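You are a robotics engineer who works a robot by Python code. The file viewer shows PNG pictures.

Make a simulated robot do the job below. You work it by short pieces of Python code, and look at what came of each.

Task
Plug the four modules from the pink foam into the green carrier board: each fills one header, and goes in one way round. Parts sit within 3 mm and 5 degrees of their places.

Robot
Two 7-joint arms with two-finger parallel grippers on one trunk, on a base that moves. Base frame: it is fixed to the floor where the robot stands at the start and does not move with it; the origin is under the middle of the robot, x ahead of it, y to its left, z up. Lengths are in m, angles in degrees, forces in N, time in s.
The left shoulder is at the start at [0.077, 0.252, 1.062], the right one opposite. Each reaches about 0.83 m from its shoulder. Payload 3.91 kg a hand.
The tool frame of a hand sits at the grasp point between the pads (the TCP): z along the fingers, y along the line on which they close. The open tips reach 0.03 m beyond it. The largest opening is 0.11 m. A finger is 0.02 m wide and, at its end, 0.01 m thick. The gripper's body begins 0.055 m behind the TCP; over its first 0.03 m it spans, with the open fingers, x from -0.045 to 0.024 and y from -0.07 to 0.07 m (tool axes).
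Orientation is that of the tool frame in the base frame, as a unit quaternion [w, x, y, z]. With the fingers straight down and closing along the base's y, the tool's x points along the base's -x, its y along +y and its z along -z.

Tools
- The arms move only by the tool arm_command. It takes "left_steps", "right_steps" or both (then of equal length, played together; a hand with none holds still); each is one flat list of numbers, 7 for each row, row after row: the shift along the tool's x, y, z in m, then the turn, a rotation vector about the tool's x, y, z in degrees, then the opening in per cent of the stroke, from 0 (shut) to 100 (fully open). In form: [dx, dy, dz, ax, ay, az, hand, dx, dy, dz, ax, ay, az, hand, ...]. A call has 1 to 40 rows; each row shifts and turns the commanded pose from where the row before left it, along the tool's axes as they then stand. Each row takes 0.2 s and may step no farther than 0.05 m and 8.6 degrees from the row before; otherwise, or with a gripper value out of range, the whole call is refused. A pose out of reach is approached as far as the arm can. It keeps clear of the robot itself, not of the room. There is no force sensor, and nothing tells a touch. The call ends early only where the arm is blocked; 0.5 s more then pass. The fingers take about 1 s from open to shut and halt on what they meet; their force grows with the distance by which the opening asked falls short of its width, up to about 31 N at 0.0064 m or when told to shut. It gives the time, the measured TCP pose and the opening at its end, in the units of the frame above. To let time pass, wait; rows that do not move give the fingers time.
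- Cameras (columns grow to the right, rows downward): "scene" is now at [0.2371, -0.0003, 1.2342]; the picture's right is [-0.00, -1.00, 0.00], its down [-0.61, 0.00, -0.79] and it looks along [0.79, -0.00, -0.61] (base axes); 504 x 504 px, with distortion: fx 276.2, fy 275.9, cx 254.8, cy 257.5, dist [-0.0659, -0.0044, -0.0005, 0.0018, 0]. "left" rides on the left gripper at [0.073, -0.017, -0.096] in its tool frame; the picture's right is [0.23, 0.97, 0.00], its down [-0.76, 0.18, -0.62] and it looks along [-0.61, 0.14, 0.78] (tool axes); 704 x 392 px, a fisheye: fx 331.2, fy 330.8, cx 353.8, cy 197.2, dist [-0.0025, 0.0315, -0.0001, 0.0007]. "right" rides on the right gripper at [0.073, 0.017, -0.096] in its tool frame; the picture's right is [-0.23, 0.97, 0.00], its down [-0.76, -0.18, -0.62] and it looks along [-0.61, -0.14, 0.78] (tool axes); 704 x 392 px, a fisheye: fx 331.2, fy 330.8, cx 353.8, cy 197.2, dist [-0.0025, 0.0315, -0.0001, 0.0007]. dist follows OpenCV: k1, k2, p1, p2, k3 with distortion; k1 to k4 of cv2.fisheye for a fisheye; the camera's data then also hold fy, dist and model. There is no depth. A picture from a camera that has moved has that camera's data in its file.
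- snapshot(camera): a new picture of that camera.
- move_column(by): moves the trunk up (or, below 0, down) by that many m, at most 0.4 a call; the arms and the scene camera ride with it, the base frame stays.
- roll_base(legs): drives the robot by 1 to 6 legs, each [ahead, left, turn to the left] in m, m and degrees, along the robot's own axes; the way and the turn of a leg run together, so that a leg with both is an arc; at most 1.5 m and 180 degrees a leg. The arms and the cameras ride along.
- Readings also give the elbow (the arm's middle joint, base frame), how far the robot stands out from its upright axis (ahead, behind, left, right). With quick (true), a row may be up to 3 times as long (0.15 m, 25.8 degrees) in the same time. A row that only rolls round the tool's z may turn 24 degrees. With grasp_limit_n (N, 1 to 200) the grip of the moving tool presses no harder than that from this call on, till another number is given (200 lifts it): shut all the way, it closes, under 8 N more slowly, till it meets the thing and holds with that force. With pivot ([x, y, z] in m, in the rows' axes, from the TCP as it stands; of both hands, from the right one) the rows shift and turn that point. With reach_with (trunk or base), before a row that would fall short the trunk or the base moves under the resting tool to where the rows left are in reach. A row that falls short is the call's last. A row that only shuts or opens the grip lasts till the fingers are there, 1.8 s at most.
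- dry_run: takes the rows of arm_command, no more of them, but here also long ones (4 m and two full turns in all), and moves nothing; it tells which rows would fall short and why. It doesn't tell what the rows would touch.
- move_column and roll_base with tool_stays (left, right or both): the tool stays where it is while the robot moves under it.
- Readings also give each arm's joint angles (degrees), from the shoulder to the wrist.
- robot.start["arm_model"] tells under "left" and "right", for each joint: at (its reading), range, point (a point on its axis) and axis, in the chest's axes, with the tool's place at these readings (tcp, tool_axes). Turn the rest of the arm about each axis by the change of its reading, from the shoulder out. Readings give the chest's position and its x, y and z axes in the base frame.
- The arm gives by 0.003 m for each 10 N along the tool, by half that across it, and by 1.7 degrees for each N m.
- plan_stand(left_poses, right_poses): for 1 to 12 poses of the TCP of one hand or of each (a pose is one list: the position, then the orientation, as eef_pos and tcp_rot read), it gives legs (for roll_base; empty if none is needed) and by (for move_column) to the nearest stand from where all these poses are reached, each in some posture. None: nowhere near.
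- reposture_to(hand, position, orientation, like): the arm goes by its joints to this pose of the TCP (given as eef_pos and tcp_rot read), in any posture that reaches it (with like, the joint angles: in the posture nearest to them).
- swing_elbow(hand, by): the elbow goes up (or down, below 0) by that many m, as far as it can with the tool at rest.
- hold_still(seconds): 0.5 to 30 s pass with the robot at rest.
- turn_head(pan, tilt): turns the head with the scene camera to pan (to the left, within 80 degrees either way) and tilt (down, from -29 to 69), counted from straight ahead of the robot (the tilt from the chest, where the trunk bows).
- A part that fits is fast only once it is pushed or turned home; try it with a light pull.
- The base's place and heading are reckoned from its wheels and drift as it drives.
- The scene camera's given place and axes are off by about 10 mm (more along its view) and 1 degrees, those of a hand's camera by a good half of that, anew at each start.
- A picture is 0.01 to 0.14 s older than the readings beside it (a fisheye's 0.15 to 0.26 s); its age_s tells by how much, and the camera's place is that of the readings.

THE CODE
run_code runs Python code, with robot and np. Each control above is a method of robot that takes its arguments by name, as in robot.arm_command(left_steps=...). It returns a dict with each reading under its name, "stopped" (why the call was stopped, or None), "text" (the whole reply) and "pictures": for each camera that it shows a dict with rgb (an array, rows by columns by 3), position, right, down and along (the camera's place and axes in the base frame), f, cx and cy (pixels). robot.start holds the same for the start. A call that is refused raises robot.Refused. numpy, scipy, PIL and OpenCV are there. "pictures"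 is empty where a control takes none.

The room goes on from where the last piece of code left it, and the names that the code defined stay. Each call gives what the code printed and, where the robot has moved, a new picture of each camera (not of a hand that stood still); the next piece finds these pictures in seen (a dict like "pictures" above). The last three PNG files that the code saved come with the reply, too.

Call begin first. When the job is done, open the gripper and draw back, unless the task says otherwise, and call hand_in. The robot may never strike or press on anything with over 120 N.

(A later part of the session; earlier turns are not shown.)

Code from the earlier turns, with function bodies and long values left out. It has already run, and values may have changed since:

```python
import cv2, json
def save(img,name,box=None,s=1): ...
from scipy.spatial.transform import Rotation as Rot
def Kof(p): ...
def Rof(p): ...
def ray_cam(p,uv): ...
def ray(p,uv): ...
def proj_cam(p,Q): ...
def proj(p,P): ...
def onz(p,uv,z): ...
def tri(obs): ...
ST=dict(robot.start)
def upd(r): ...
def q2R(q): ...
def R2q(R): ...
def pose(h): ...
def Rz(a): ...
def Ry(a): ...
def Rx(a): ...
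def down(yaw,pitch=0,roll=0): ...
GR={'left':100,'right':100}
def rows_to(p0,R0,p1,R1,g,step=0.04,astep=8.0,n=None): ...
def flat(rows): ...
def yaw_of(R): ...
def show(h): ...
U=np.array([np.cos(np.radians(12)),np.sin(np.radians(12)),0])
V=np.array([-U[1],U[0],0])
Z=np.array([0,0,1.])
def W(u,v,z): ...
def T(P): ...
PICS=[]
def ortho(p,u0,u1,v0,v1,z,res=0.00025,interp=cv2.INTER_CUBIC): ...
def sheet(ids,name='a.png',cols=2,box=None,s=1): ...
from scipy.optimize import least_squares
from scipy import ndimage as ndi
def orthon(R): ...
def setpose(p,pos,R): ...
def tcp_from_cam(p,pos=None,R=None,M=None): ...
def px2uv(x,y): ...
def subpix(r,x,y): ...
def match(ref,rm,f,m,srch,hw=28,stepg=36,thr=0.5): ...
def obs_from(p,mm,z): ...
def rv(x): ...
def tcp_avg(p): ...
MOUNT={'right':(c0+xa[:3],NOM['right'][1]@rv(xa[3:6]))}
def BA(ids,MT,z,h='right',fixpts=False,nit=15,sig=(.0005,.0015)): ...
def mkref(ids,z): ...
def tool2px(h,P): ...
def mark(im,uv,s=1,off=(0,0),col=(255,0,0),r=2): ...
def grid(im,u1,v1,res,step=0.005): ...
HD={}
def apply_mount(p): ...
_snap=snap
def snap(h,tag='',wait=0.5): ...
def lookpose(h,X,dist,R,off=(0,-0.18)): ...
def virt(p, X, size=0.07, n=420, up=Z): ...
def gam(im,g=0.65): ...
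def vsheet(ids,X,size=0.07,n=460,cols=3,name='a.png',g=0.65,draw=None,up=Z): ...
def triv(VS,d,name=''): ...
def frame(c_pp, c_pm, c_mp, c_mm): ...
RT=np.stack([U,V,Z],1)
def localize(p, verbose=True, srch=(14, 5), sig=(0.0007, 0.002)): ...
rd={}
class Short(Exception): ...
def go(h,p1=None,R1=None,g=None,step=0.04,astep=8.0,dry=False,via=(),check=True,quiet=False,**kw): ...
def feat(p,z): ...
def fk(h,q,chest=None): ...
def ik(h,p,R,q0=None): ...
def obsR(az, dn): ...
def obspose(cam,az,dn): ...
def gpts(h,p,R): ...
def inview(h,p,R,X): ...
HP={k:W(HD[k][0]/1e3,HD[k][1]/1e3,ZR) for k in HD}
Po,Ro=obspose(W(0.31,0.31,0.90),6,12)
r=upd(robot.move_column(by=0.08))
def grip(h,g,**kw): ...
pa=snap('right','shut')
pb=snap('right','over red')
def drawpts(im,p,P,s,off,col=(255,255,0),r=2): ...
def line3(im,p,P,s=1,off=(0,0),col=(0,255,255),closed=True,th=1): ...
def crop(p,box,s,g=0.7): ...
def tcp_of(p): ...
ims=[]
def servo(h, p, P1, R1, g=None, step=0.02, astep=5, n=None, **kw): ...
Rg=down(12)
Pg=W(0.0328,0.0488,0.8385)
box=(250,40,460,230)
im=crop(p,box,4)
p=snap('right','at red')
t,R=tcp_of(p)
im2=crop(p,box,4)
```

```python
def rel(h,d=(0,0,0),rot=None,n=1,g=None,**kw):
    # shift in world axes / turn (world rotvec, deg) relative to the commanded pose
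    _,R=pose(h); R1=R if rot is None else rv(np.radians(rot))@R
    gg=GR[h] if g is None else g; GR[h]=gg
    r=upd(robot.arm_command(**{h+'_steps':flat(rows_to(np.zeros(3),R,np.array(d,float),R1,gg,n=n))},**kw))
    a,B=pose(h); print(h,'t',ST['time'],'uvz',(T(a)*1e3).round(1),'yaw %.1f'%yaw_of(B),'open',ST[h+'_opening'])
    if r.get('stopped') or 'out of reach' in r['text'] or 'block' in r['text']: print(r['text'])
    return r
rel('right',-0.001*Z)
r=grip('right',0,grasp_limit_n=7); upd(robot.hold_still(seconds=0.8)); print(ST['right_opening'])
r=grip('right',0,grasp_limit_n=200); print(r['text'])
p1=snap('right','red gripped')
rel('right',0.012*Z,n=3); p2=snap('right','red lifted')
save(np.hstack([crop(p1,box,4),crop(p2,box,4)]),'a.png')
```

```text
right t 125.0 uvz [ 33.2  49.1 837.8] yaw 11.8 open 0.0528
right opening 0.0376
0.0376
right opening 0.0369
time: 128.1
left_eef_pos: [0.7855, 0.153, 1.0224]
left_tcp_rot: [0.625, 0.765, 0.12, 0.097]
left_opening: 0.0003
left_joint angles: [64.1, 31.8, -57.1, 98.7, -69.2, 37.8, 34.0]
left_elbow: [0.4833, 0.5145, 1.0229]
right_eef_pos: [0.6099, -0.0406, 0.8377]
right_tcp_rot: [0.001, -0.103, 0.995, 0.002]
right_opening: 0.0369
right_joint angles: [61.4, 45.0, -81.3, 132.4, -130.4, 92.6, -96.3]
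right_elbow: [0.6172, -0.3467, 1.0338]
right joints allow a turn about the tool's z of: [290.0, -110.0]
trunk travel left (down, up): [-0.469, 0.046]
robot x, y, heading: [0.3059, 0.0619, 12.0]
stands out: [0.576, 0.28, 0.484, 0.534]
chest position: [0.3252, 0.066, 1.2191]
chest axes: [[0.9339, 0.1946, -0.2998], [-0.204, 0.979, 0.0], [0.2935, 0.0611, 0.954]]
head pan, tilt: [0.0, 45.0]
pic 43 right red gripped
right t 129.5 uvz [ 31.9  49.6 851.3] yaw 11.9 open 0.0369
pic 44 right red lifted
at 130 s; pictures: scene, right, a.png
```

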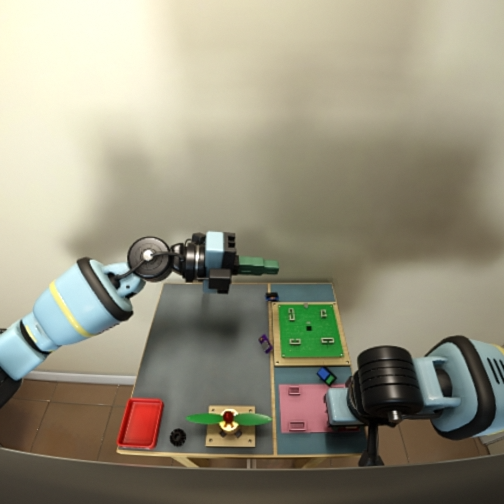

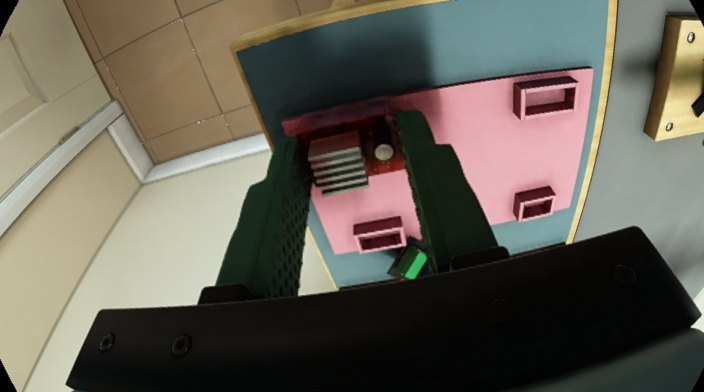

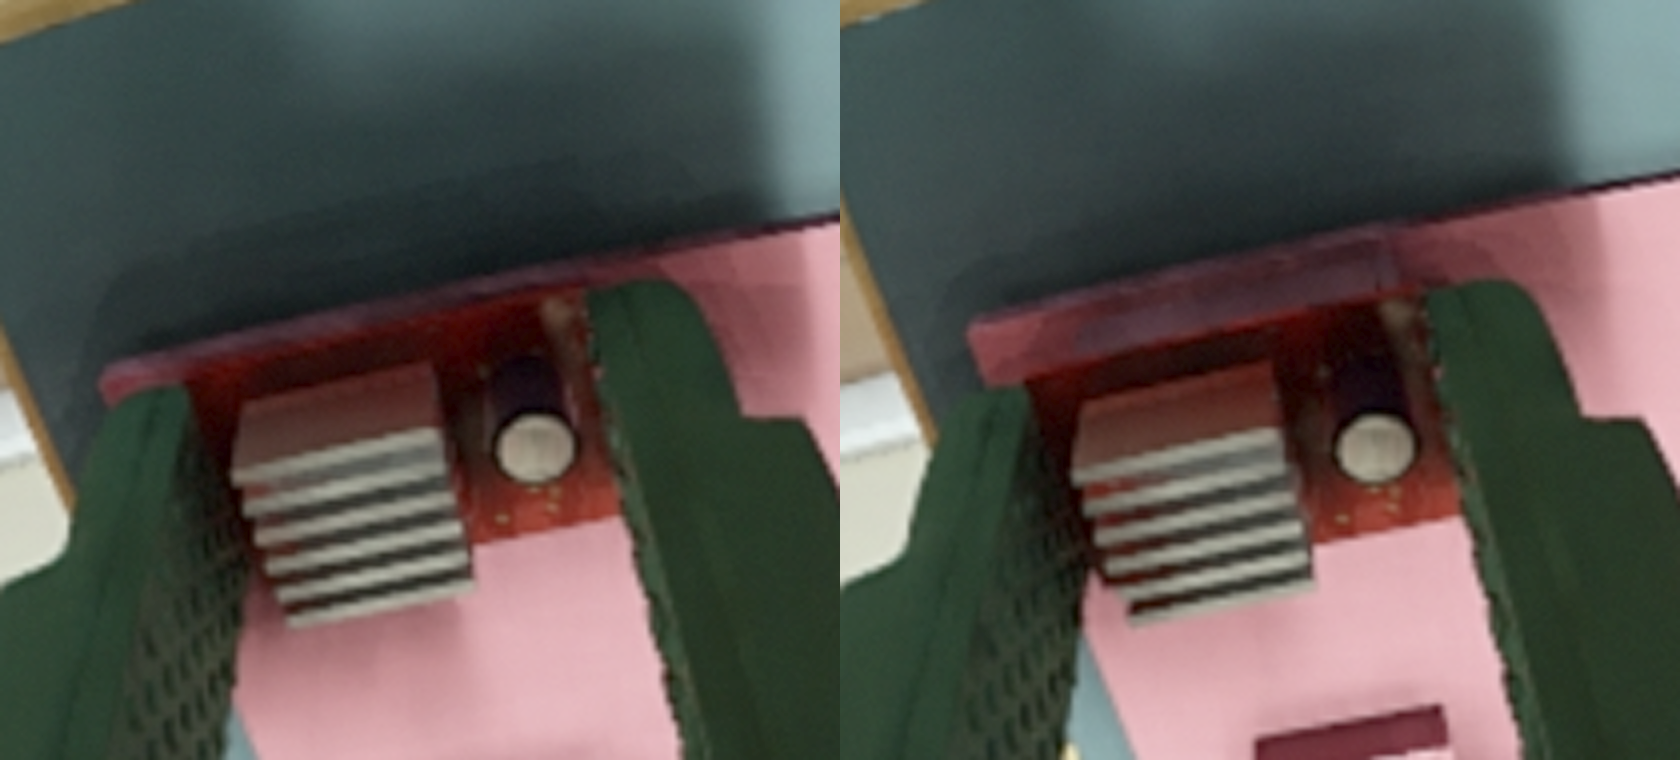

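```python
go('right',W(0.25,0.07,0.95),down(12),via=[(W(0.035,0.049,0.90),down(12)),(W(0.12,0.04,0.95),down(12))])
go('left',Po+0.01*Z,Ro)
print(T(fk('left',ST['left_joint angles'])[2]))
go('right',W(0.27,0.10,0.95),down(-78))
l1=snap('left','red under'); localize(l1); r1=snap('right','red',0); localize(r1)
t,R=tcp_of(r1); Xm=t+R@np.array([0,0,0.028])
vsheet([l1['id']],Xm,0.07,900,1,g=0.55)
```

```text
right t 132.4 uvz [250.4  73.6 948.5] yaw 12.1 err [ 0.4  3.6 -1.5] 0.24 open 0.0369 q [83.7, 29.3, -70.2, 95.3, -110.0, 99.3, -119.4]
left t 133.5 uvz [246.5 205.2 904. ] yaw -161.8 err [ 1.8  0.8 -0.9] 0.31 open 0.0003 q [52.7, 25.9, -54.4, 84.9, -64.2, 41.0, 12.1]
[[-0.2034  0.3945  1.2131]
 [-0.2031  0.4645  1.2131]
 [-0.1511  0.5079  1.1398]
 [-0.0093  0.5871  0.9701]
 [ 0.0753  0.534   0.9461]
 [ 0.2259  0.3893  0.942 ]
 [ 0.2317  0.3358  0.9307]]
right t 136.2 uvz [270.2  96.9 949.9] yaw -78.1 err [ 0.2 -3.1 -0.1] 0.27 open 0.0369 q [83.1, 23.2, -67.4, 88.2, -112.9, 101.0, -31.8]
pic 45 left red under
  loc 45 164 med px 0.22 d mm [-1.11 -0.18  0.61] deg [ 0.03 -0.04  0.11]
pic 46 right red
  loc 46 321 med px 0.09 d mm [0.1  0.68 0.28] deg [ 0.09 -0.09  0.02]
at 137 s; pictures: scene, right, left, a.png
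```

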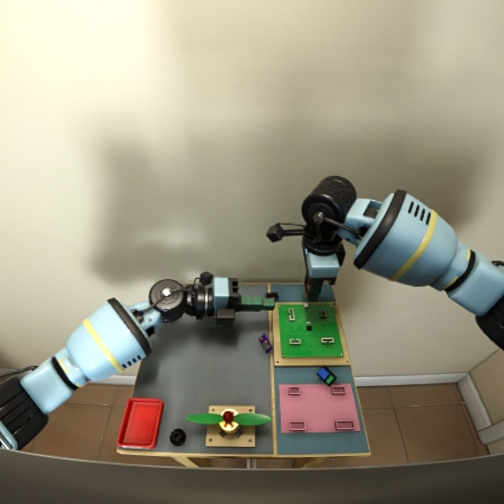

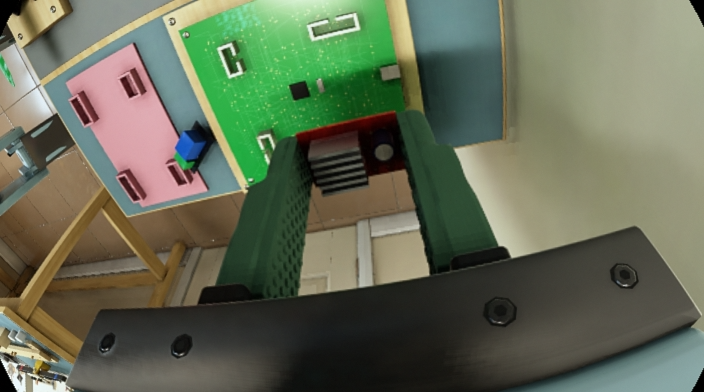

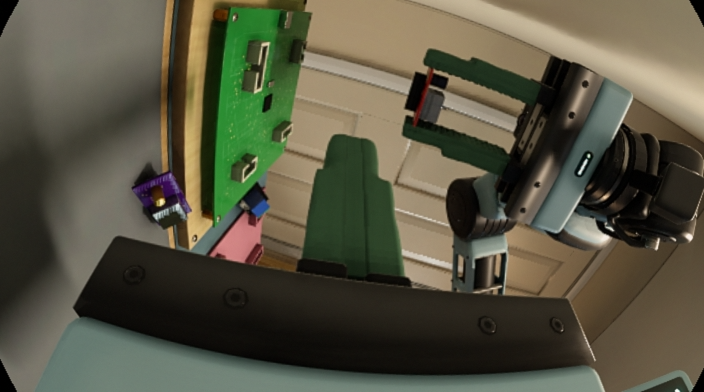

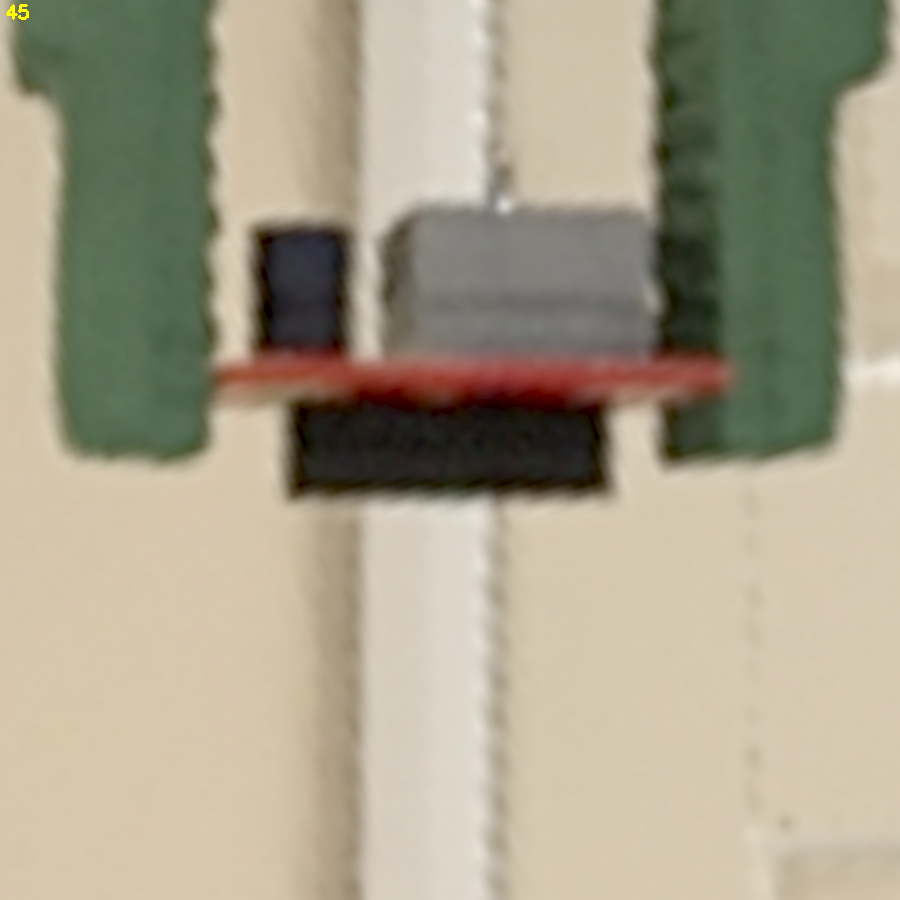

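```python
def stereo(tag,loc=True):
    l=snap('left',tag); r=snap('right',tag,0)
    if loc: localize(l); localize(r)
    l['mate']=r['id']; return l,r
def tipX(r):
    t,R=tcp_of(r); return t+R@np.array([0,0,0.028])
def lsheet(ls,size=0.06,n=600,cols=2,name='a.png',g=0.5,draw=None):
    ims=[];VS={}
    for l in ls:
        r=PICS[l['mate']]; q=virt(l,tipX(r),size,n); VS[l['id']]=q; im=gam(q['rgb'],g).copy()
        if draw: draw(im,q,r)
        cv2.putText(im,str(l['id']),(5,18),0,0.6,(255,255,0),2); ims.append(im)
    while len(ims)%cols: ims.append(np.zeros_like(ims[0]))
    save(np.vstack([np.hstack(ims[i:i+cols]) for i in range(0,len(ims),cols)]),name); return VS
l1['mate']=r1['id']
LS=[]
for yaw,z in [(-85,0.985),(-40,0.985),(5,0.985),(5,0.955)]:
    go('right',W(0.295,0.165,z),down(yaw)); LS.append(stereo('red')[0])
VS=lsheet(LS)
```

```text
right t 137.8 uvz [294.7 163.7 985.1] yaw -85.1 err [-0.3 -1.3  0.1] 0.52 open 0.0369 q [88.5, 11.5, -67.3, 76.6, -113.3, 102.8, -24.6]
pic 47 left red
pic 48 right red
  loc 47 162 med px 0.21 d mm [-1.05 -0.06  0.41] deg [-0.02 -0.03  0.1 ]
  loc 48 125 med px 0.16 d mm [0.4  0.49 0.43] deg [ 0.02 -0.   -0.02]
right t 139.9 uvz [294.8 164.8 985.7] yaw -40.0 err [-0.2 -0.2  0.7] 0.26 open 0.0369 q [91.7, 11.9, -72.2, 75.4, -108.7, 99.7, -68.7]
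pic 49 left red
pic 50 right red
  loc 49 158 med px 0.21 d mm [-0.97 -0.16  0.49] deg [ 0.   -0.03  0.09]
  loc 50 381 med px 0.12 d mm [-0.24  0.72  0.12] deg [0.13 0.01 0.12]
right t 142.0 uvz [294.6 165.9 983.2] yaw 5.3 err [-0.4  0.9 -1.8] 0.37 open 0.0369 q [94.2, 12.7, -76.4, 75.5, -105.1, 97.0, -113.0]
pic 51 left red
pic 52 right red
  loc 51 171 med px 0.21 d mm [-1.06 -0.14  0.48] deg [ 0.   -0.05  0.12]
  loc 52 295 med px 0.11 d mm [0.47 0.11 1.  ] deg [ 0.04 -0.02 -0.03]
right t 143.2 uvz [295.1 165.7 955.6] yaw 5.0 err [0.1 0.7 0.6] 0.26 open 0.0369 q [91.1, 12.8, -76.4, 75.3, -108.0, 94.8, -113.6]
pic 53 left red
pic 54 right red
  loc 53 176 med px 0.20 d mm [-0.91 -0.03  0.56] deg [ 0.02 -0.04  0.09]
  loc 54 301 med px 0.09 d mm [ 0.26 -0.04 -0.27] deg [0.08 0.1  0.05]
at 144 s; pictures: scene, right, a.png
```

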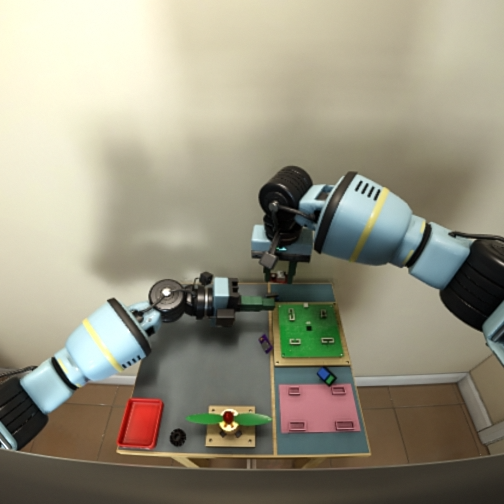

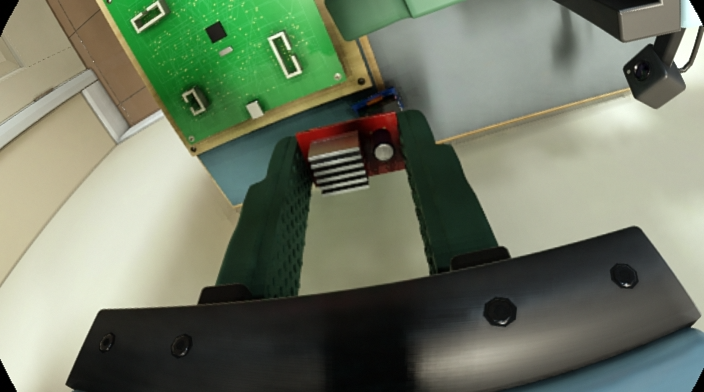

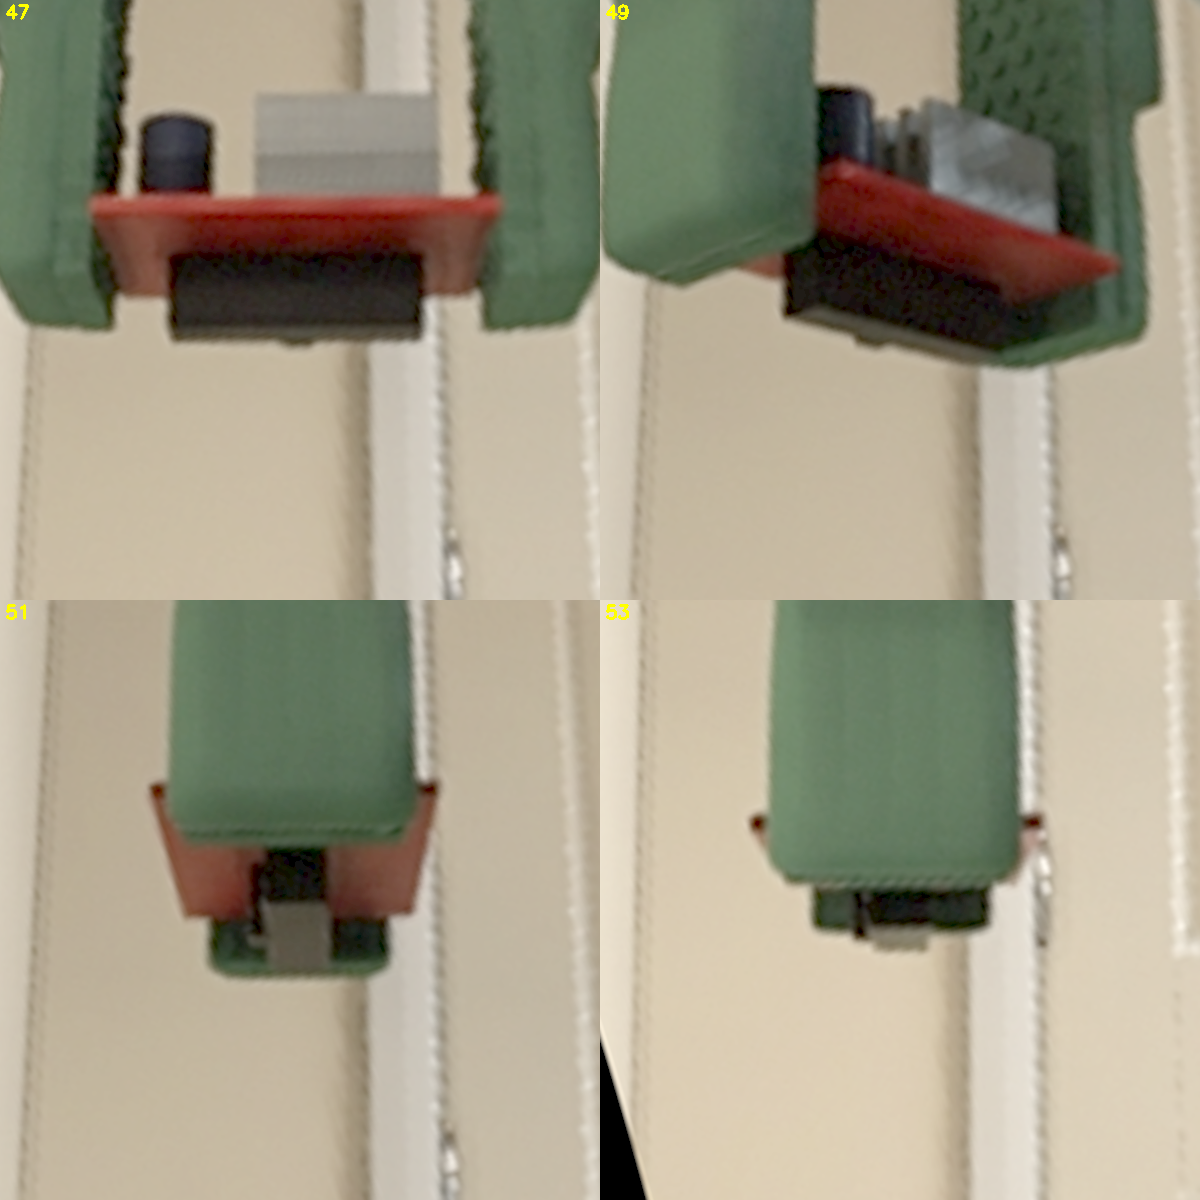

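```python
def boxes_of(d,extra=()):
    B=[(0,0,-d['t']/2,d['L'],d['W'],d['t']),(d['px'],d['py'],-d['t']-d['ph']/2,d['pl'],d['pw'],d['ph'])]
    if d.get('key',0): B.append((d['px'],d['py']+d['key']*(d['pw']/2+0.8),-d['t']-d['ph']/2,3.4,1.6,d['ph']))
    i=0
    while 'x%d'%i in d:
        B.append((d['x%d'%i],d['y%d'%i],d['h%d'%i]/2,d['l%d'%i],d['w%d'%i],d['h%d'%i])); i+=1
    return np.array(B,float)/1e3
EDG=[]
for ax in range(3):
    o=[a for a in range(3) if a!=ax]
    for s1 in(-.5,.5):
        for s2 in(-.5,.5):
            a=np.zeros(3);a[o[0]]=s1;a[o[1]]=s2;b=a.copy();a[ax]=-.5;b[ax]=.5;EDG.append((a,b))
def hit(P,C,B,shr=0.00005):
    D=C-P; h=np.zeros(len(P),bool)
    for b in B:
        lo=b[:3]-b[3:]/2+shr; hi=b[:3]+b[3:]/2-shr
        t1=(lo-P)/(D+1e-15);t2=(hi-P)/(D+1e-15)
        tn=np.minimum(t1,t2).max(1);tf=np.maximum(t1,t2).min(1)
        h|=(tn<tf)&(tf>0)&(tn<1)
    return h
def finger_boxes(o):
    o=o/2+0.0003
    return np.array([(0,s*(o+0.0055),0.0125,0.0225,0.011,0.033) for s in(-1,1)]+[(0,s*(o+0.009),-0.03,0.024,0.018,0.06) for s in(-1,1)]+[(-0.01,0,-0.08,0.07,0.14,0.05)])
def samples(B,ds=0.0015):
    S=[]
    for bi,b in enumerate(B):
        for a,c in EDG:
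            L=np.linalg.norm((c-a)*b[3:]); n=int((L-0.001)/ds)
            if n<1 or L<0.003: continue
            for s in (np.arange(n)+.5)/n: S.append(np.r_[bi,a+(c-a)*(0.0007/L+s*(1-0.0014/L)),c-a])
    return np.array(S)
def spts(B,S):
    b=B[S[:,0].astype(int)]; return b[:,:3]+S[:,1:4]*b[:,3:]
def view_tool(p):
    # pose of the right tool for picture p
    return tcp_of(p if p['cam']=='right' else PICS[p['mate']])
def visible(p,B,S,tm,Rm,occ=(),fingers=True):
    # tm,Rm: module pose in world
    P=spts(B,S); C=(p['position']-tm)@Rm
    v=~hit(P,C,B)
    if len(occ): v&=~hit(P,C,np.array(occ)/1e3)
    if fingers:
        t,R=view_tool(p); v&=~hit((P@Rm.T+tm-t)@R,(p['position']-t)@R,finger_boxes(p['open']['right']))
    return v
def measure(p,Pw,Dw,rng):
    if 'lab' not in p: p['lab']=np.sqrt(p['rgb'].astype(np.float32)/255)
    a=proj(p,Pw); tg=proj(p,Pw+Dw*1e-4)-a; fs=np.linalg.norm(tg,axis=1); tg/=fs[:,None]; n=np.stack([-tg[:,1],tg[:,0]],1)
    s=np.arange(-rng-1,rng+1.01,0.1); w=np.array([-1.5,-.75,0,.75,1.5])
    X=a[:,None,None,:]+n[:,None,None,:]*s[None,:,None,None]+tg[:,None,None,:]*w[None,None,:,None]
    I=np.stack([ndi.map_coordinates(p['lab'][...,c],[X[...,1],X[...,0]],order=3,mode='nearest') for c in range(3)],-1).mean(2)
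    G=np.linalg.norm(ndi.gaussian_filter1d(I,4,axis=1,order=1),axis=-1)*10
    G=G[:,10:-10]; s=s[10:-10]; k=G.argmax(1); g=G.max(1)
    ok=(k>0)&(k<len(s)-1)&(g>0.025)&(a[:,0]>3)&(a[:,0]<700)&(a[:,1]>3)&(a[:,1]<388)&(fs>0.3*fs.max())
    return a+n*s[k][:,None],n,np.minimum(g/0.1,1),ok
def fitmod(M,pics,free=(),rngs=(2.5,1.5,1.2,1.0),inhand=True,sigv=0.0002,occ=(),verbose=True,sigd=0.5,sigp=(0.002,0.06)):
    d0=dict(M['d']); nf=len(free); nv=len(pics); t0,R0=M['t'].copy(),M['R'].copy()
    x=np.zeros(6+nf+3*nv)
    def unpack(x):
        d=dict(d0)
        for k,a in zip(free,x[6:6+nf]): d[k]=d0[k]+a*1e3
        return t0+x[:3],R0@rv(x[3:6]),d
    TR=[view_tool(p) if inhand else (np.zeros(3),np.eye(3)) for p in pics]
    def world(x,j):
        t,R,d=unpack(x); return TR[j][0]+TR[j][1]@t+x[6+nf+3*j:9+nf+3*j],TR[j][1]@R,boxes_of(d)
    S=samples(boxes_of(d0))
    sv=np.concatenate([[1e-6 if (inhand and p['cam']=='right') else (sigv if p.get('loc') else 0.0006)]*3 for p in pics])
    for rng in rngs:
        OB=[]
        for j,p in enumerate(pics):
            tm,Rm,B=world(x,j); v=visible(p,B,S,tm,Rm,occ,fingers=inhand or p['cam']=='right'); Sv=S[v]
            uv,n,w,ok=measure(p,spts(B,Sv)@Rm.T+tm,Sv[:,4:7]@Rm.T,rng); OB.append([Sv[ok],uv[ok],n[ok],w[ok]])
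        def rep(x):
            out=[]
            for j,p in enumerate(pics):
                tm,Rm,B=world(x,j); Sv,uv,n,w=OB[j]; out.append(((proj(p,spts(B,Sv)@Rm.T+tm)-uv)*n).sum(1))
            return np.concatenate(out)
        w0=np.concatenate([o[3] for o in OB]); w=w0.copy()
        for it in range(3):
            s=least_squares(lambda x:np.r_[rep(x)*w/0.6,x[:3]/sigp[0],x[3:6]/sigp[1],x[6:6+nf]/(sigd*1e-3),x[6+nf:]/sv],x,x_scale=1e-3); x=s.x
            w=w0/np.sqrt(1+(rep(x)/0.4)**2)
    t,R,d=unpack(x); sd=np.sqrt(np.diag(np.linalg.inv(s.jac.T@s.jac)))
    out=dict(M); out.update(t=t,R=R,d=d,off={p['id']:x[6+nf+3*j:9+nf+3*j] for j,p in enumerate(pics)})
    if verbose:
        print('n',[len(o[0]) for o in OB],'med px %.2f'%np.median(abs(rep(x))),'dt',(x[:3]*1e3).round(2),'sd',(sd[:3]*1e3).round(2),'drot',np.degrees(x[3:6]).round(2),'sd',np.degrees(sd[3:6]).round(2))
        print({k:round(float(d[k]),2) for k in free}); print({k:(a*1e3).round(2).tolist() for k,a in out['off'].items()})
    return out
def overlay(M,pics,inhand=True,size=0.055,n=460,cols=3,name='a.png',g=0.5,useoff=True,occ=(),extra=None):
    ims=[];B=boxes_of(M['d']);S=samples(B,0.0008)
    for p in pics:
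        t,R=view_tool(p) if inhand else (np.zeros(3),np.eye(3)); tm=t+R@M['t']; Rm=R@M['R']
        if useoff: tm=tm+M.get('off',{}).get(p['id'],0)
        q=virt(p,tm-0.002*Z,size,n); im=gam(q['rgb'],g).copy()
        v=visible(p,B,S,tm,Rm,occ,fingers=inhand or p['cam']=='right'); mark(im,proj(q,spts(B,S[v])@Rm.T+tm),col=(0,255,255),r=1)
        if extra: extra(im,q)
        cv2.putText(im,str(p['id']),(5,18),0,0.6,(255,255,0),2); ims.append(im)
    while len(ims)%cols: ims.append(np.zeros_like(ims[0]))
    save(np.vstack([np.hstack(ims[i:i+cols]) for i in range(0,len(ims),cols)]),name)
# module x = tool +y (cap end), module z = -tool z, module y = z cross x
Rm=np.stack([[0,1,0],np.cross([0,0,-1],[0,1,0]),[0,0,-1]],1).astype(float); print(Rm)
MR=dict(t=np.array([0,0,0.0215]),R=Rm,d=dict(L=38,W=26,t=1.6,px=0,py=0,pl=24.7,pw=5.6,ph=8.3,key=-1,x0=-4.7,y0=0,l0=18,w0=17,h0=11.5))
occR=[(12,3.4,6,7.5,7.5,12)]
pics=[PICS[i] for i in(45,47,49,51,53,54)]
overlay(MR,pics,occ=occR,name='a.png')
```

```text
[[ 0.  1.  0.]
 [ 1.  0.  0.]
 [ 0.  0. -1.]]
at 144 s; pictures: a.png
```

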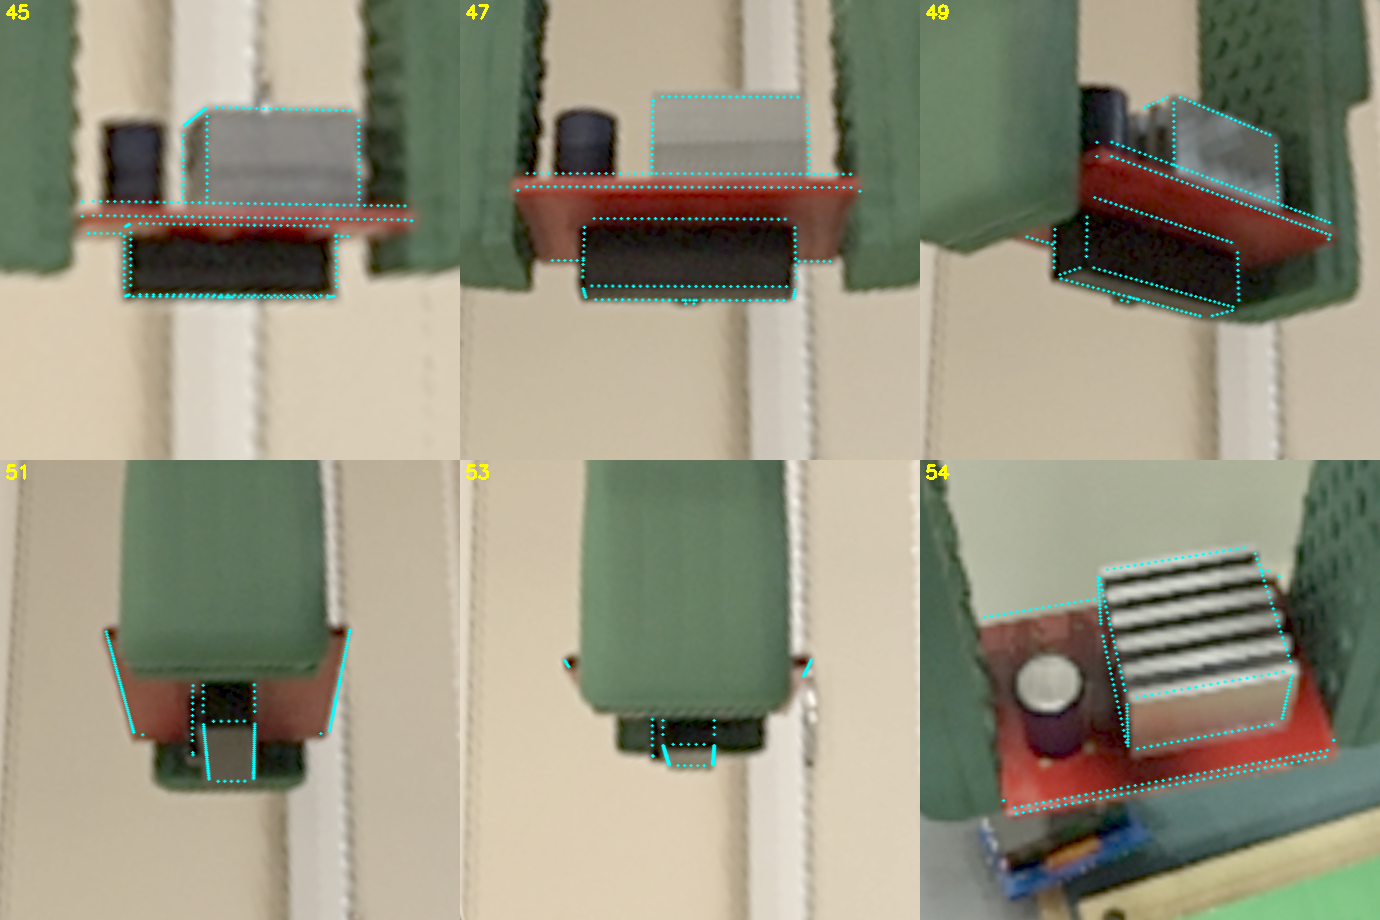

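```python
go('right',W(0.268,0.10,0.95),down(-258),via=[(W(0.26,0.11,0.96),down(-60)),(W(0.25,0.09,0.96),down(-170))])
go('right',W(0.2676,0.131,0.905),down(-258))
l,r=stereo('red over A')
pics=[PICS[i] for i in(45,47,49,51,53,54,50,48)]+[l,r]
MR['t']=np.array([0,0,0.0218])
MR=fitmod(MR,pics,free=('L','W','px','py','pl','pw','ph','x0','y0','l0','w0','h0'),rngs=(1.5,1.2,1.0),occ=occR)
print(MR['t'],MR['R'])
overlay(MR,[PICS[i] for i in(47,49,51,54)]+[l,r],occ=occR)
```

```text
right t 150.9 uvz [267.8  98.2 949.6] yaw 101.6 err [-0.2 -1.8 -0.4] 0.39 open 0.0369 q [82.4, 23.0, -66.6, 89.0, -113.7, 101.6, 148.9]
right t 151.8 uvz [268.1 132.  905.2] yaw 101.9 err [0.5 1.  0.2] 0.14 open 0.0369 q [79.7, 18.1, -69.5, 83.5, -117.6, 97.0, 148.8]
pic 55 left red over A
pic 56 right red over A
  loc 55 138 med px 0.21 d mm [-0.91 -0.28  0.42] deg [ 0.01 -0.06  0.05]
  loc 56 167 med px 0.10 d mm [ 0.34 -0.86  0.26] deg [ 0.07 -0.05 -0.01]
n [118, 139, 128, 37, 17, 109, 104, 100, 107, 99] med px 0.26 dt [0.22 0.   0.63] sd [0.05 0.08 0.08] drot [ 0.27  0.27 -0.34] sd [0.14 0.11 0.12]
{'L': 37.89, 'W': 25.42, 'px': -0.13, 'py': -0.46, 'pl': 24.89, 'pw': 5.18, 'ph': 7.73, 'x0': -5.18, 'y0': 0.59, 'l0': 18.38, 'w0': 16.73, 'h0': 12.28}
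{45: [0.17, -0.02, 0.14], 47: [0.39, 0.14, 0.23], 49: [0.24, 0.02, -0.03], 51: [0.42, 0.01, -0.22], 53: [-0.03, -0.01, -0.11], 54: [0.0, -0.0, 0.0], 50: [0.0, -0.0, 0.0], 48: [-0.0, 0.0, -0.0], 55: [-0.06, -0.06, 0.13], 56: [0.0, -0.0, -0.0]}
[0.0002 0.     0.0224] [[-0.0059  1.     -0.0047]
 [ 1.      0.0059  0.0046]
 [ 0.0047 -0.0047 -1.    ]]
at 152 s; pictures: scene, right, a.png
```

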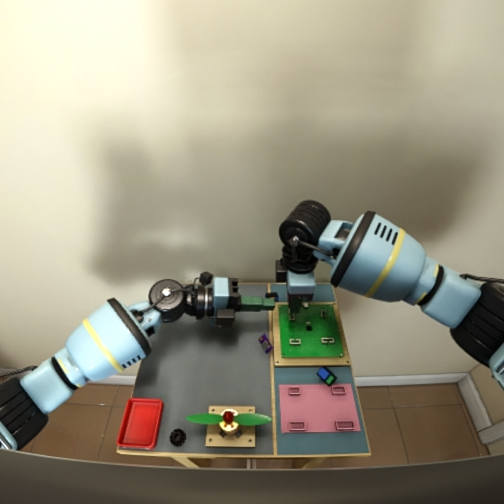

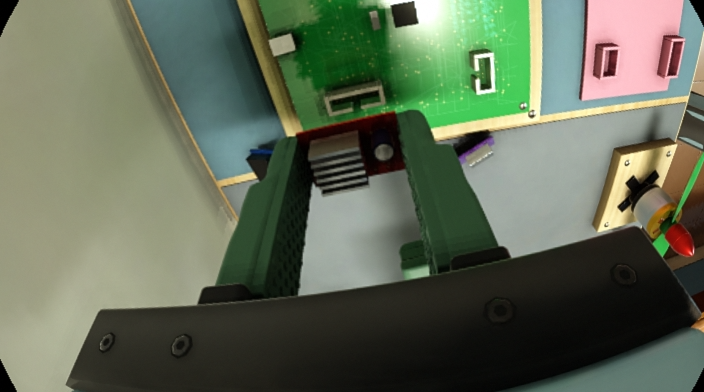

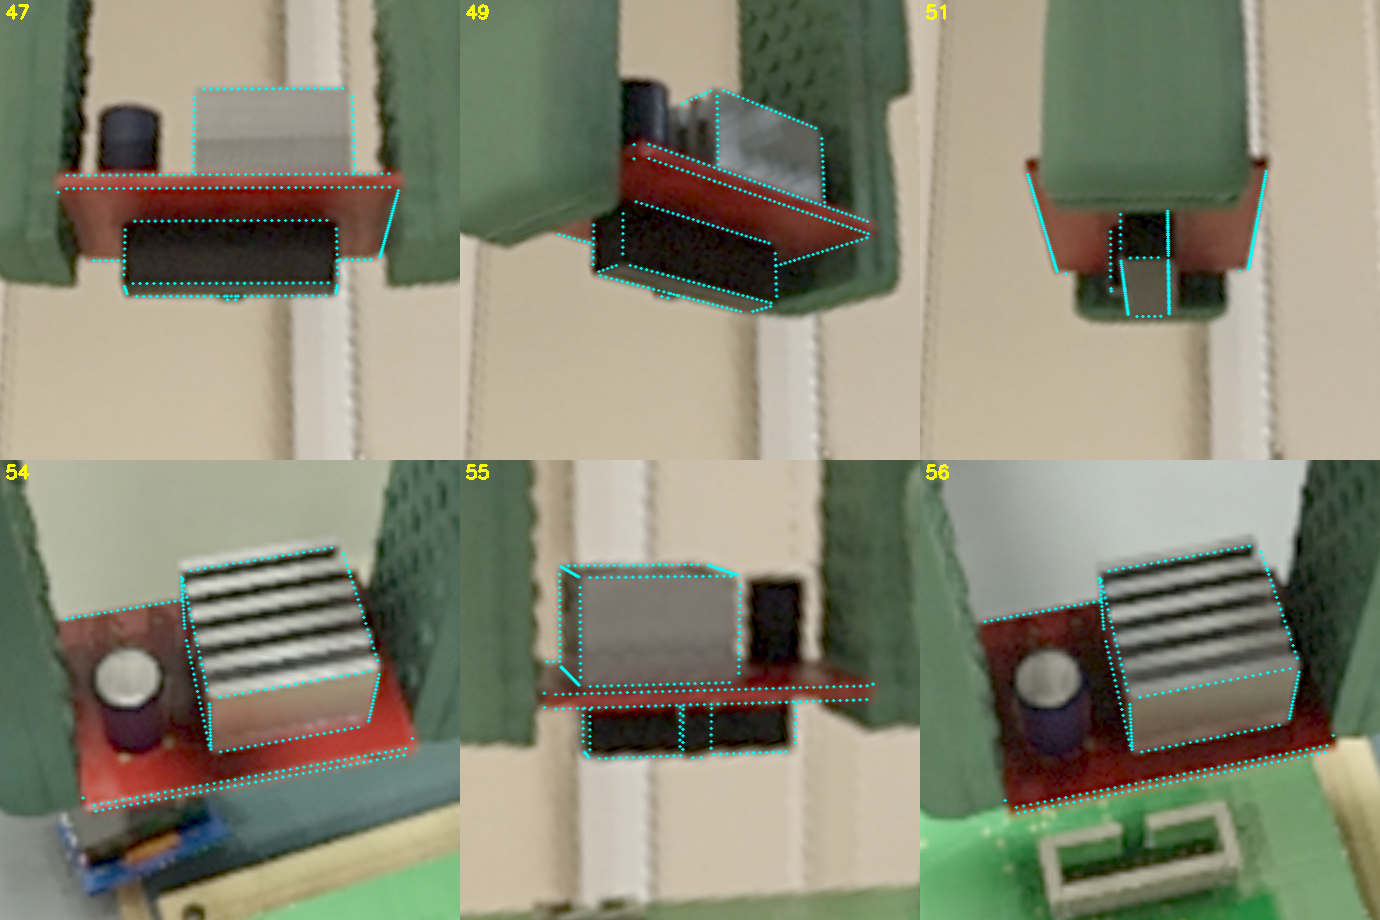

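```python
MR['d'].update(px=0,py=0,pw=5.6,W=25.8,y0=0)
MR=fitmod(MR,pics,free=('L','W','pl','pw','ph','x0','l0','w0','h0'),rngs=(1.2,1.0,1.0),occ=occR,sigd=0.2)
print(MR['t'],MR['R'])
def hframe(k,key):
    a=np.radians(HD[k][3]); a=np.radians(round(HD[k][3]/90)*90-0.23); n=U*np.cos(a)+V*np.sin(a); y=n*key
    return HP[k],np.stack([np.cross(y,Z),y,Z],1)
def target(M,k,gap):
    # tool pose with the plug's end 'gap' above the rim
    c,Rh=hframe(k,M['d']['key']); d=M['d']
    tm=c+Z*(gap+(d['t']+d['ph'])/1e3)-Rh@np.array([d['px'],d['py'],0])/1e3
    R=Rh@M['R'].T; return tm-R@M['t'],R
def err(M,k,r,say=True):
    t,R=tcp_of(r); d=M['d']; Rm=R@M['R']; pb=t+R@M['t']+Rm@np.array([d['px'],d['py'],-d['t']-d['ph']])/1e3
    c,Rh=hframe(k,d['key']); e=(pb-c)@Rh*1e3; a=np.degrees(Rot.from_matrix(Rh.T@Rm).as_rotvec())
    if say: print('  plug end: along %.2f across %.2f height %.2f mm | rot'%tuple(e),a.round(2))
    return e,a
def hdr(k):
    def f(im,q):
        c,Rh=hframe(k,1); L=HD[k][2]/2e3; w=0.0055
        for dl in(0,0.00224): line3(im,q,[c+Rh@np.array([sx*(L-dl),sy*(w-dl),0]) for sx,sy in((1,1),(1,-1),(-1,-1),(-1,1))],col=(255,0,255))
    return f
err(MR,'A',r)
servo('right',r,*target(MR,'A',0.008)); l,r=stereo('A 8'); err(MR,'A',r)
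servo('right',r,*target(MR,'A',0.003)); l2,r2=stereo('A 3'); err(MR,'A',r2)
overlay(MR,[l,r,l2,r2],occ=occR,extra=hdr('A'),n=640,cols=2,g=0.6)
```

```text
n [121, 128, 131, 38, 16, 101, 97, 94, 100, 100] med px 0.22 dt [0.08 0.07 0.03] sd [0.05 0.07 0.08] drot [-0.48  0.21  0.09] sd [0.13 0.11 0.1 ]
{'L': 37.83, 'W': 25.5, 'pl': 24.9, 'pw': 5.4, 'ph': 7.81, 'x0': -5.33, 'l0': 18.44, 'w0': 17.51, 'h0': 12.36}
{45: [0.16, -0.04, 0.18], 47: [0.29, 0.19, 0.2], 49: [0.31, 0.07, -0.07], 51: [0.5, 0.03, -0.14], 53: [0.12, 0.02, 0.0], 54: [0.0, -0.0, 0.0], 50: [0.0, -0.0, 0.0], 48: [-0.0, 0.0, -0.0], 55: [-0.13, -0.05, 0.15], 56: [0.0, -0.0, -0.0]}
[0.0003 0.0001 0.0225] [[-0.0044  1.      0.0036]
 [ 1.      0.0044  0.0083]
 [ 0.0083  0.0036 -1.    ]]
  plug end: along -1.71 across 0.18 height 41.76 mm | rot [-0.21  0.6  -0.13]
right t 153.1 uvz [264.9 132.2 869. ] yaw 102.3 err [-3.   0.8 -2.1] 0.41 open 0.0369
pic 57 left A 8
pic 58 right A 8
  loc 57 88 med px 0.20 d mm [-0.62 -0.67  0.38] deg [ 0.02 -0.03 -0.03]
  loc 58 172 med px 0.13 d mm [-0.18 -0.34  0.1 ] deg [ 0.01 -0.14  0.01]
  plug end: along 2.02 across -0.96 height 6.37 mm | rot [-0.27  0.09  0.39]
right t 154.1 uvz [267.2 132.5 866.8] yaw 101.9 err [-0.7  1.2  0.7] 0.33 open 0.0369
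pic 59 left A 3
pic 60 right A 3
  loc 59 78 med px 0.19 d mm [-0.73 -0.71  0.28] deg [ 0.01 -0.02 -0.01]
  loc 60 170 med px 0.12 d mm [-0.23  0.26  0.35] deg [ 0.05 -0.06 -0.  ]
  plug end: along 0.36 across -0.84 height 3.77 mm | rot [ 0.26  0.09 -0.1 ]
at 155 s; pictures: scene, right, a.png
```

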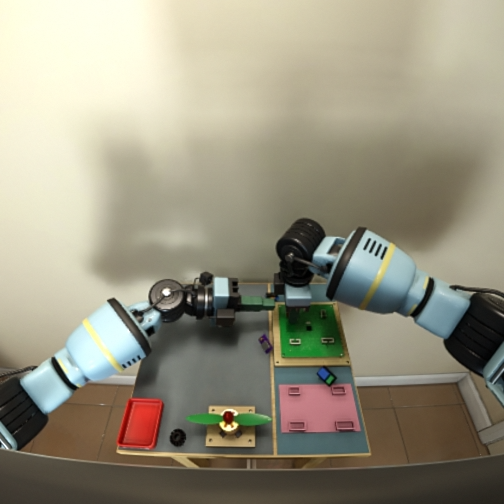

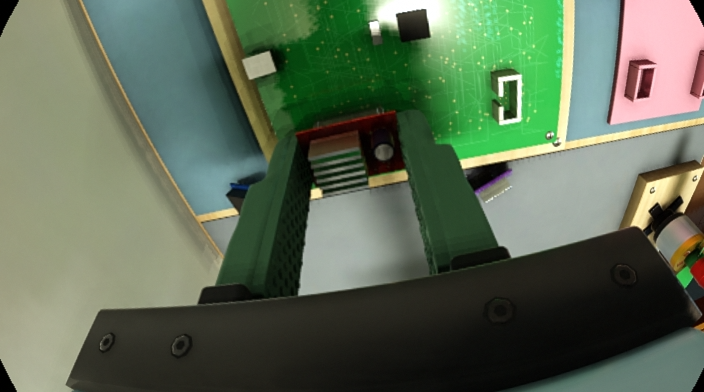

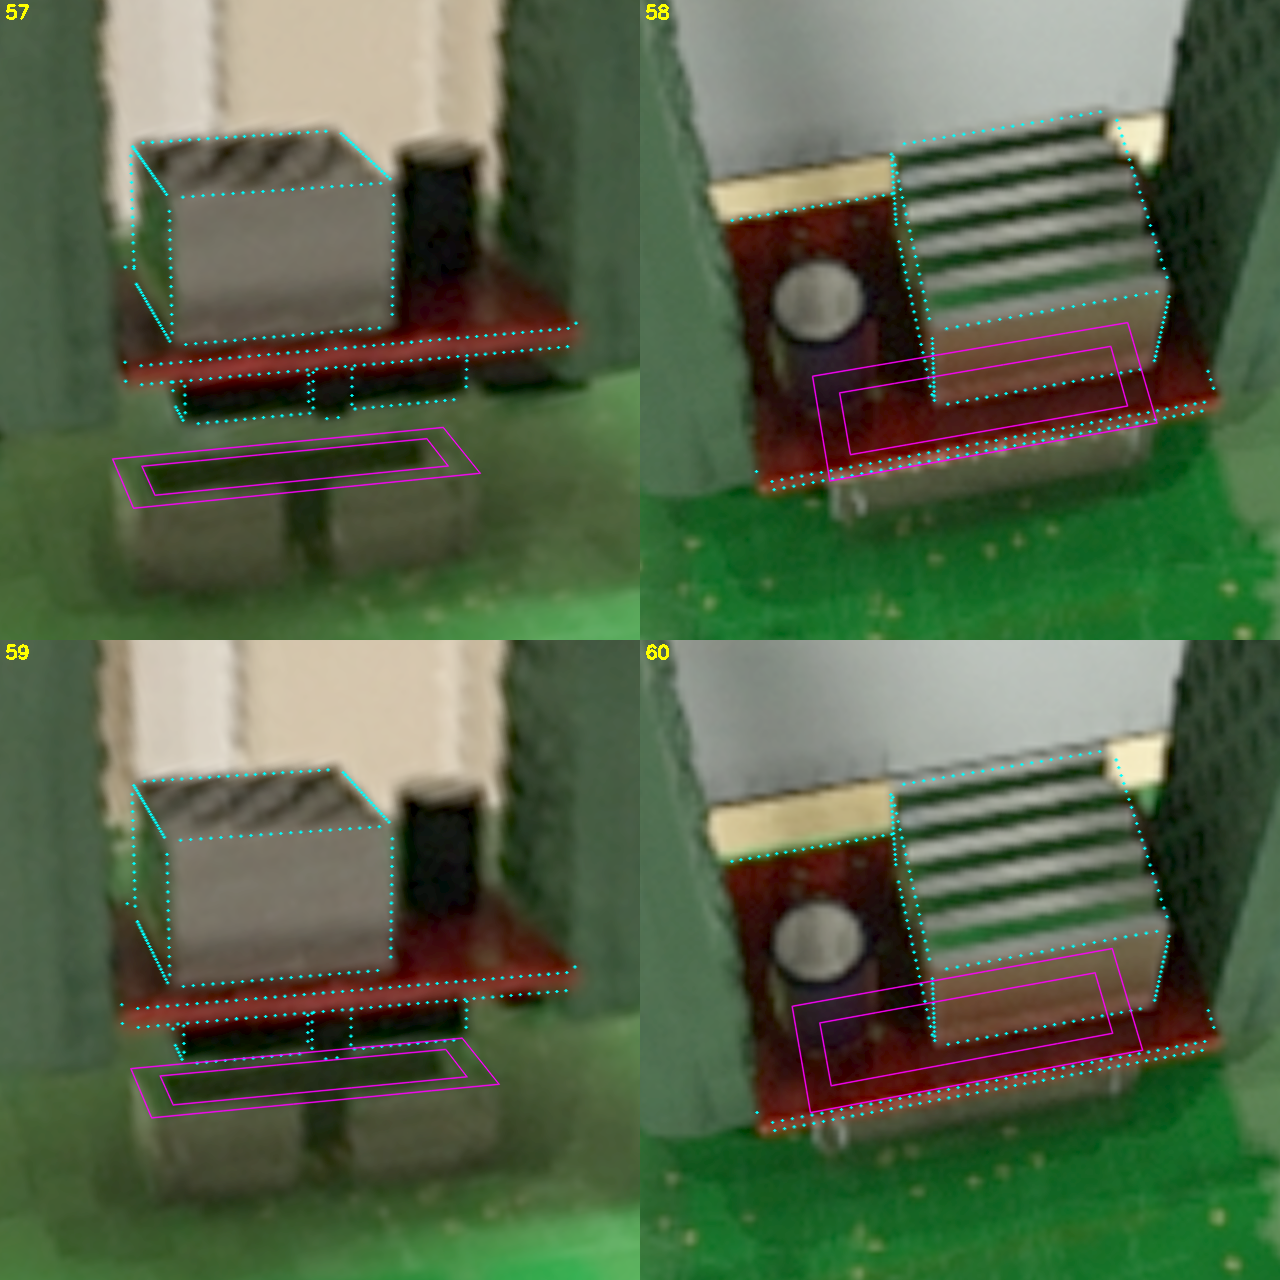

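```python
def rsnap(tag='',wait=0.6):
    r=_snap('right',tag,wait); r['pos0']=np.array(r['position']); r['R0']=Rof(r); apply_mount(r); localize(r,verbose=False)
    if not r.get('loc'): print('NOT LOCALIZED')
    return r
def nudge(k,key,d,rot=(0,0,0),n=1,M=None):
    # d (mm) and rot (deg) in the header's frame, about the plug's end
    c,Rh=hframe(k,key); _,R=pose('right')
    dw=Rh@np.array(d,float)/1e3; Rr=rv(np.radians(Rh@np.array(rot,float)))
    arm=R@(M['t']+M['R']@np.array([0,0,-0.0095])) if M else R@np.array([0,0,0.032])
    dw=dw+arm-Rr@arm
    r=upd(robot.arm_command(right_steps=flat(rows_to(np.zeros(3),R,dw,Rr@R,GR['right'],n=n))))
    if r.get('stopped') or 'out of reach' in r['text'] or 'block' in r['text']: print(r['text'])
    return r
e,a=err(MR,'A',r2)
for it in range(4):
    d=[-e[0],-e[1],(2.5-e[2])]; print('cmd',np.round(d,2))
    nudge('A',-1,d,M=MR); r=rsnap(); e,a=err(MR,'A',r); print('   read',(T(pose('right')[0])*1e3).round(1),(T(tcp_of(r)[0])*1e3).round(2),ST['chest position'])
```

```text
plug end: along 0.36 across -0.84 height 3.77 mm | rot [ 0.26  0.09 -0.1 ]
cmd [-0.36  0.84 -1.27]
pic 61 right 
  plug end: along -0.64 across 0.38 height 2.62 mm | rot [ 0.24  0.08 -0.11]
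   read [267.3 130.3 865. ] [268.48 131.14 865.7 ] [0.3253, 0.0661, 1.2189]
cmd [ 0.64 -0.38 -0.12]
pic 62 right 
  plug end: along -0.60 across 0.23 height 2.72 mm | rot [ 0.26  0.11 -0.11]
   read [267.  132.2 866.4] [268.43 131.3  865.8 ] [0.3253, 0.0661, 1.2189]
cmd [ 0.6  -0.23 -0.22]
pic 63 right 
  plug end: along -0.02 across -0.09 height 2.84 mm | rot [ 0.25  0.09 -0.09]
   read [267.5 132.3 866.5] [267.85 131.62 865.92] [0.3253, 0.0661, 1.2189]
cmd [ 0.02  0.09 -0.34]
pic 64 right 
  plug end: along 0.00 across -0.06 height 2.83 mm | rot [ 0.26  0.1  -0.11]
   read [267.5 132.3 866.4] [267.82 131.59 865.9 ] [0.3253, 0.0661, 1.2189]
at 159 s; pictures: scene
```

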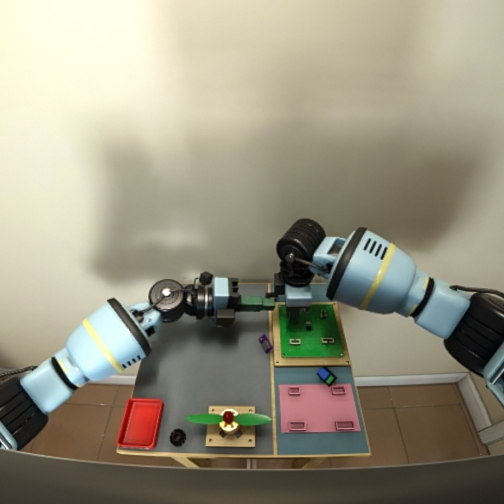

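```python
nudge('A',-1,[0,0,-1.2],M=MR); r=rsnap(); e,a=err(MR,'A',r)
if abs(e[0])>0.35 or abs(e[1])>0.25:
    nudge('A',-1,[-e[0],-e[1],0],M=MR); r=rsnap(); e,a=err(MR,'A',r)
nudge('A',-1,[-0.5*e[0],-0.5*e[1],min(0,0.6-e[2])],M=MR); r=rsnap(); e,a=err(MR,'A',r)
```

```text
pic 65 right 
  plug end: along 0.04 across -0.07 height 1.58 mm | rot [ 0.23  0.05 -0.1 ]
pic 66 right 
  plug end: along 0.05 across 0.03 height 0.59 mm | rot [ 0.26  0.09 -0.13]
at 161 s; pictures: scene
```

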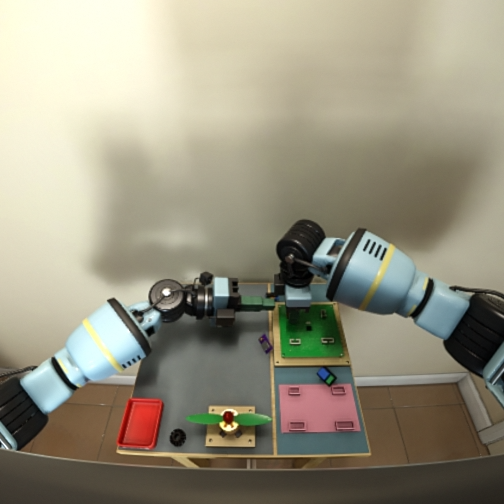

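```python
def slip(M,r):
    m=fitmod(M,[r],rngs=(2.0,1.2),verbose=False,occ=M.get('occ',()),sigp=(0.0007,0.02))
    print('   in-hand shift mm',((m['t']-M['t'])*1e3).round(2),'deg',np.degrees(Rot.from_matrix(M['R'].T@m['R']).as_rotvec()).round(2)); return m
MR['occ']=occR
slip(MR,r)
for it in range(3):
    h0=e[2]; nudge('A',-1,[0,0,-1.5],M=MR,n=2); r=rsnap(); e,a=err(MR,'A',r); slip(MR,r)
    if h0-e[2]<0.8: print('stalls'); break
l,r=stereo('A in')
overlay(MR,[l,r],occ=occR,extra=hdr('A'),n=640,cols=2,g=0.6)
```

```text
in-hand shift mm [ 0.2   0.08 -0.2 ] deg [ 0.25 -0.17  0.03]
pic 67 right 
  plug end: along -0.13 across 0.02 height -1.00 mm | rot [ 0.27  0.1  -0.11]
   in-hand shift mm [ 0.22  0.08 -0.24] deg [ 0.28 -0.01 -0.11]
pic 68 right 
  plug end: along -0.20 across 0.01 height -1.44 mm | rot [ 0.26  0.1  -0.1 ]
   in-hand shift mm [ 0.18  0.05 -0.2 ] deg [ 0.22  0.24 -0.17]
stalls
pic 69 left A in
pic 70 right A in
  loc 69 65 med px 0.23 d mm [-0.68 -0.59  0.22] deg [-0.02  0.03  0.01]
  loc 70 168 med px 0.13 d mm [-0.61  0.13 -0.76] deg [ 0.04 -0.06 -0.04]
at 163 s; pictures: scene, a.png
```

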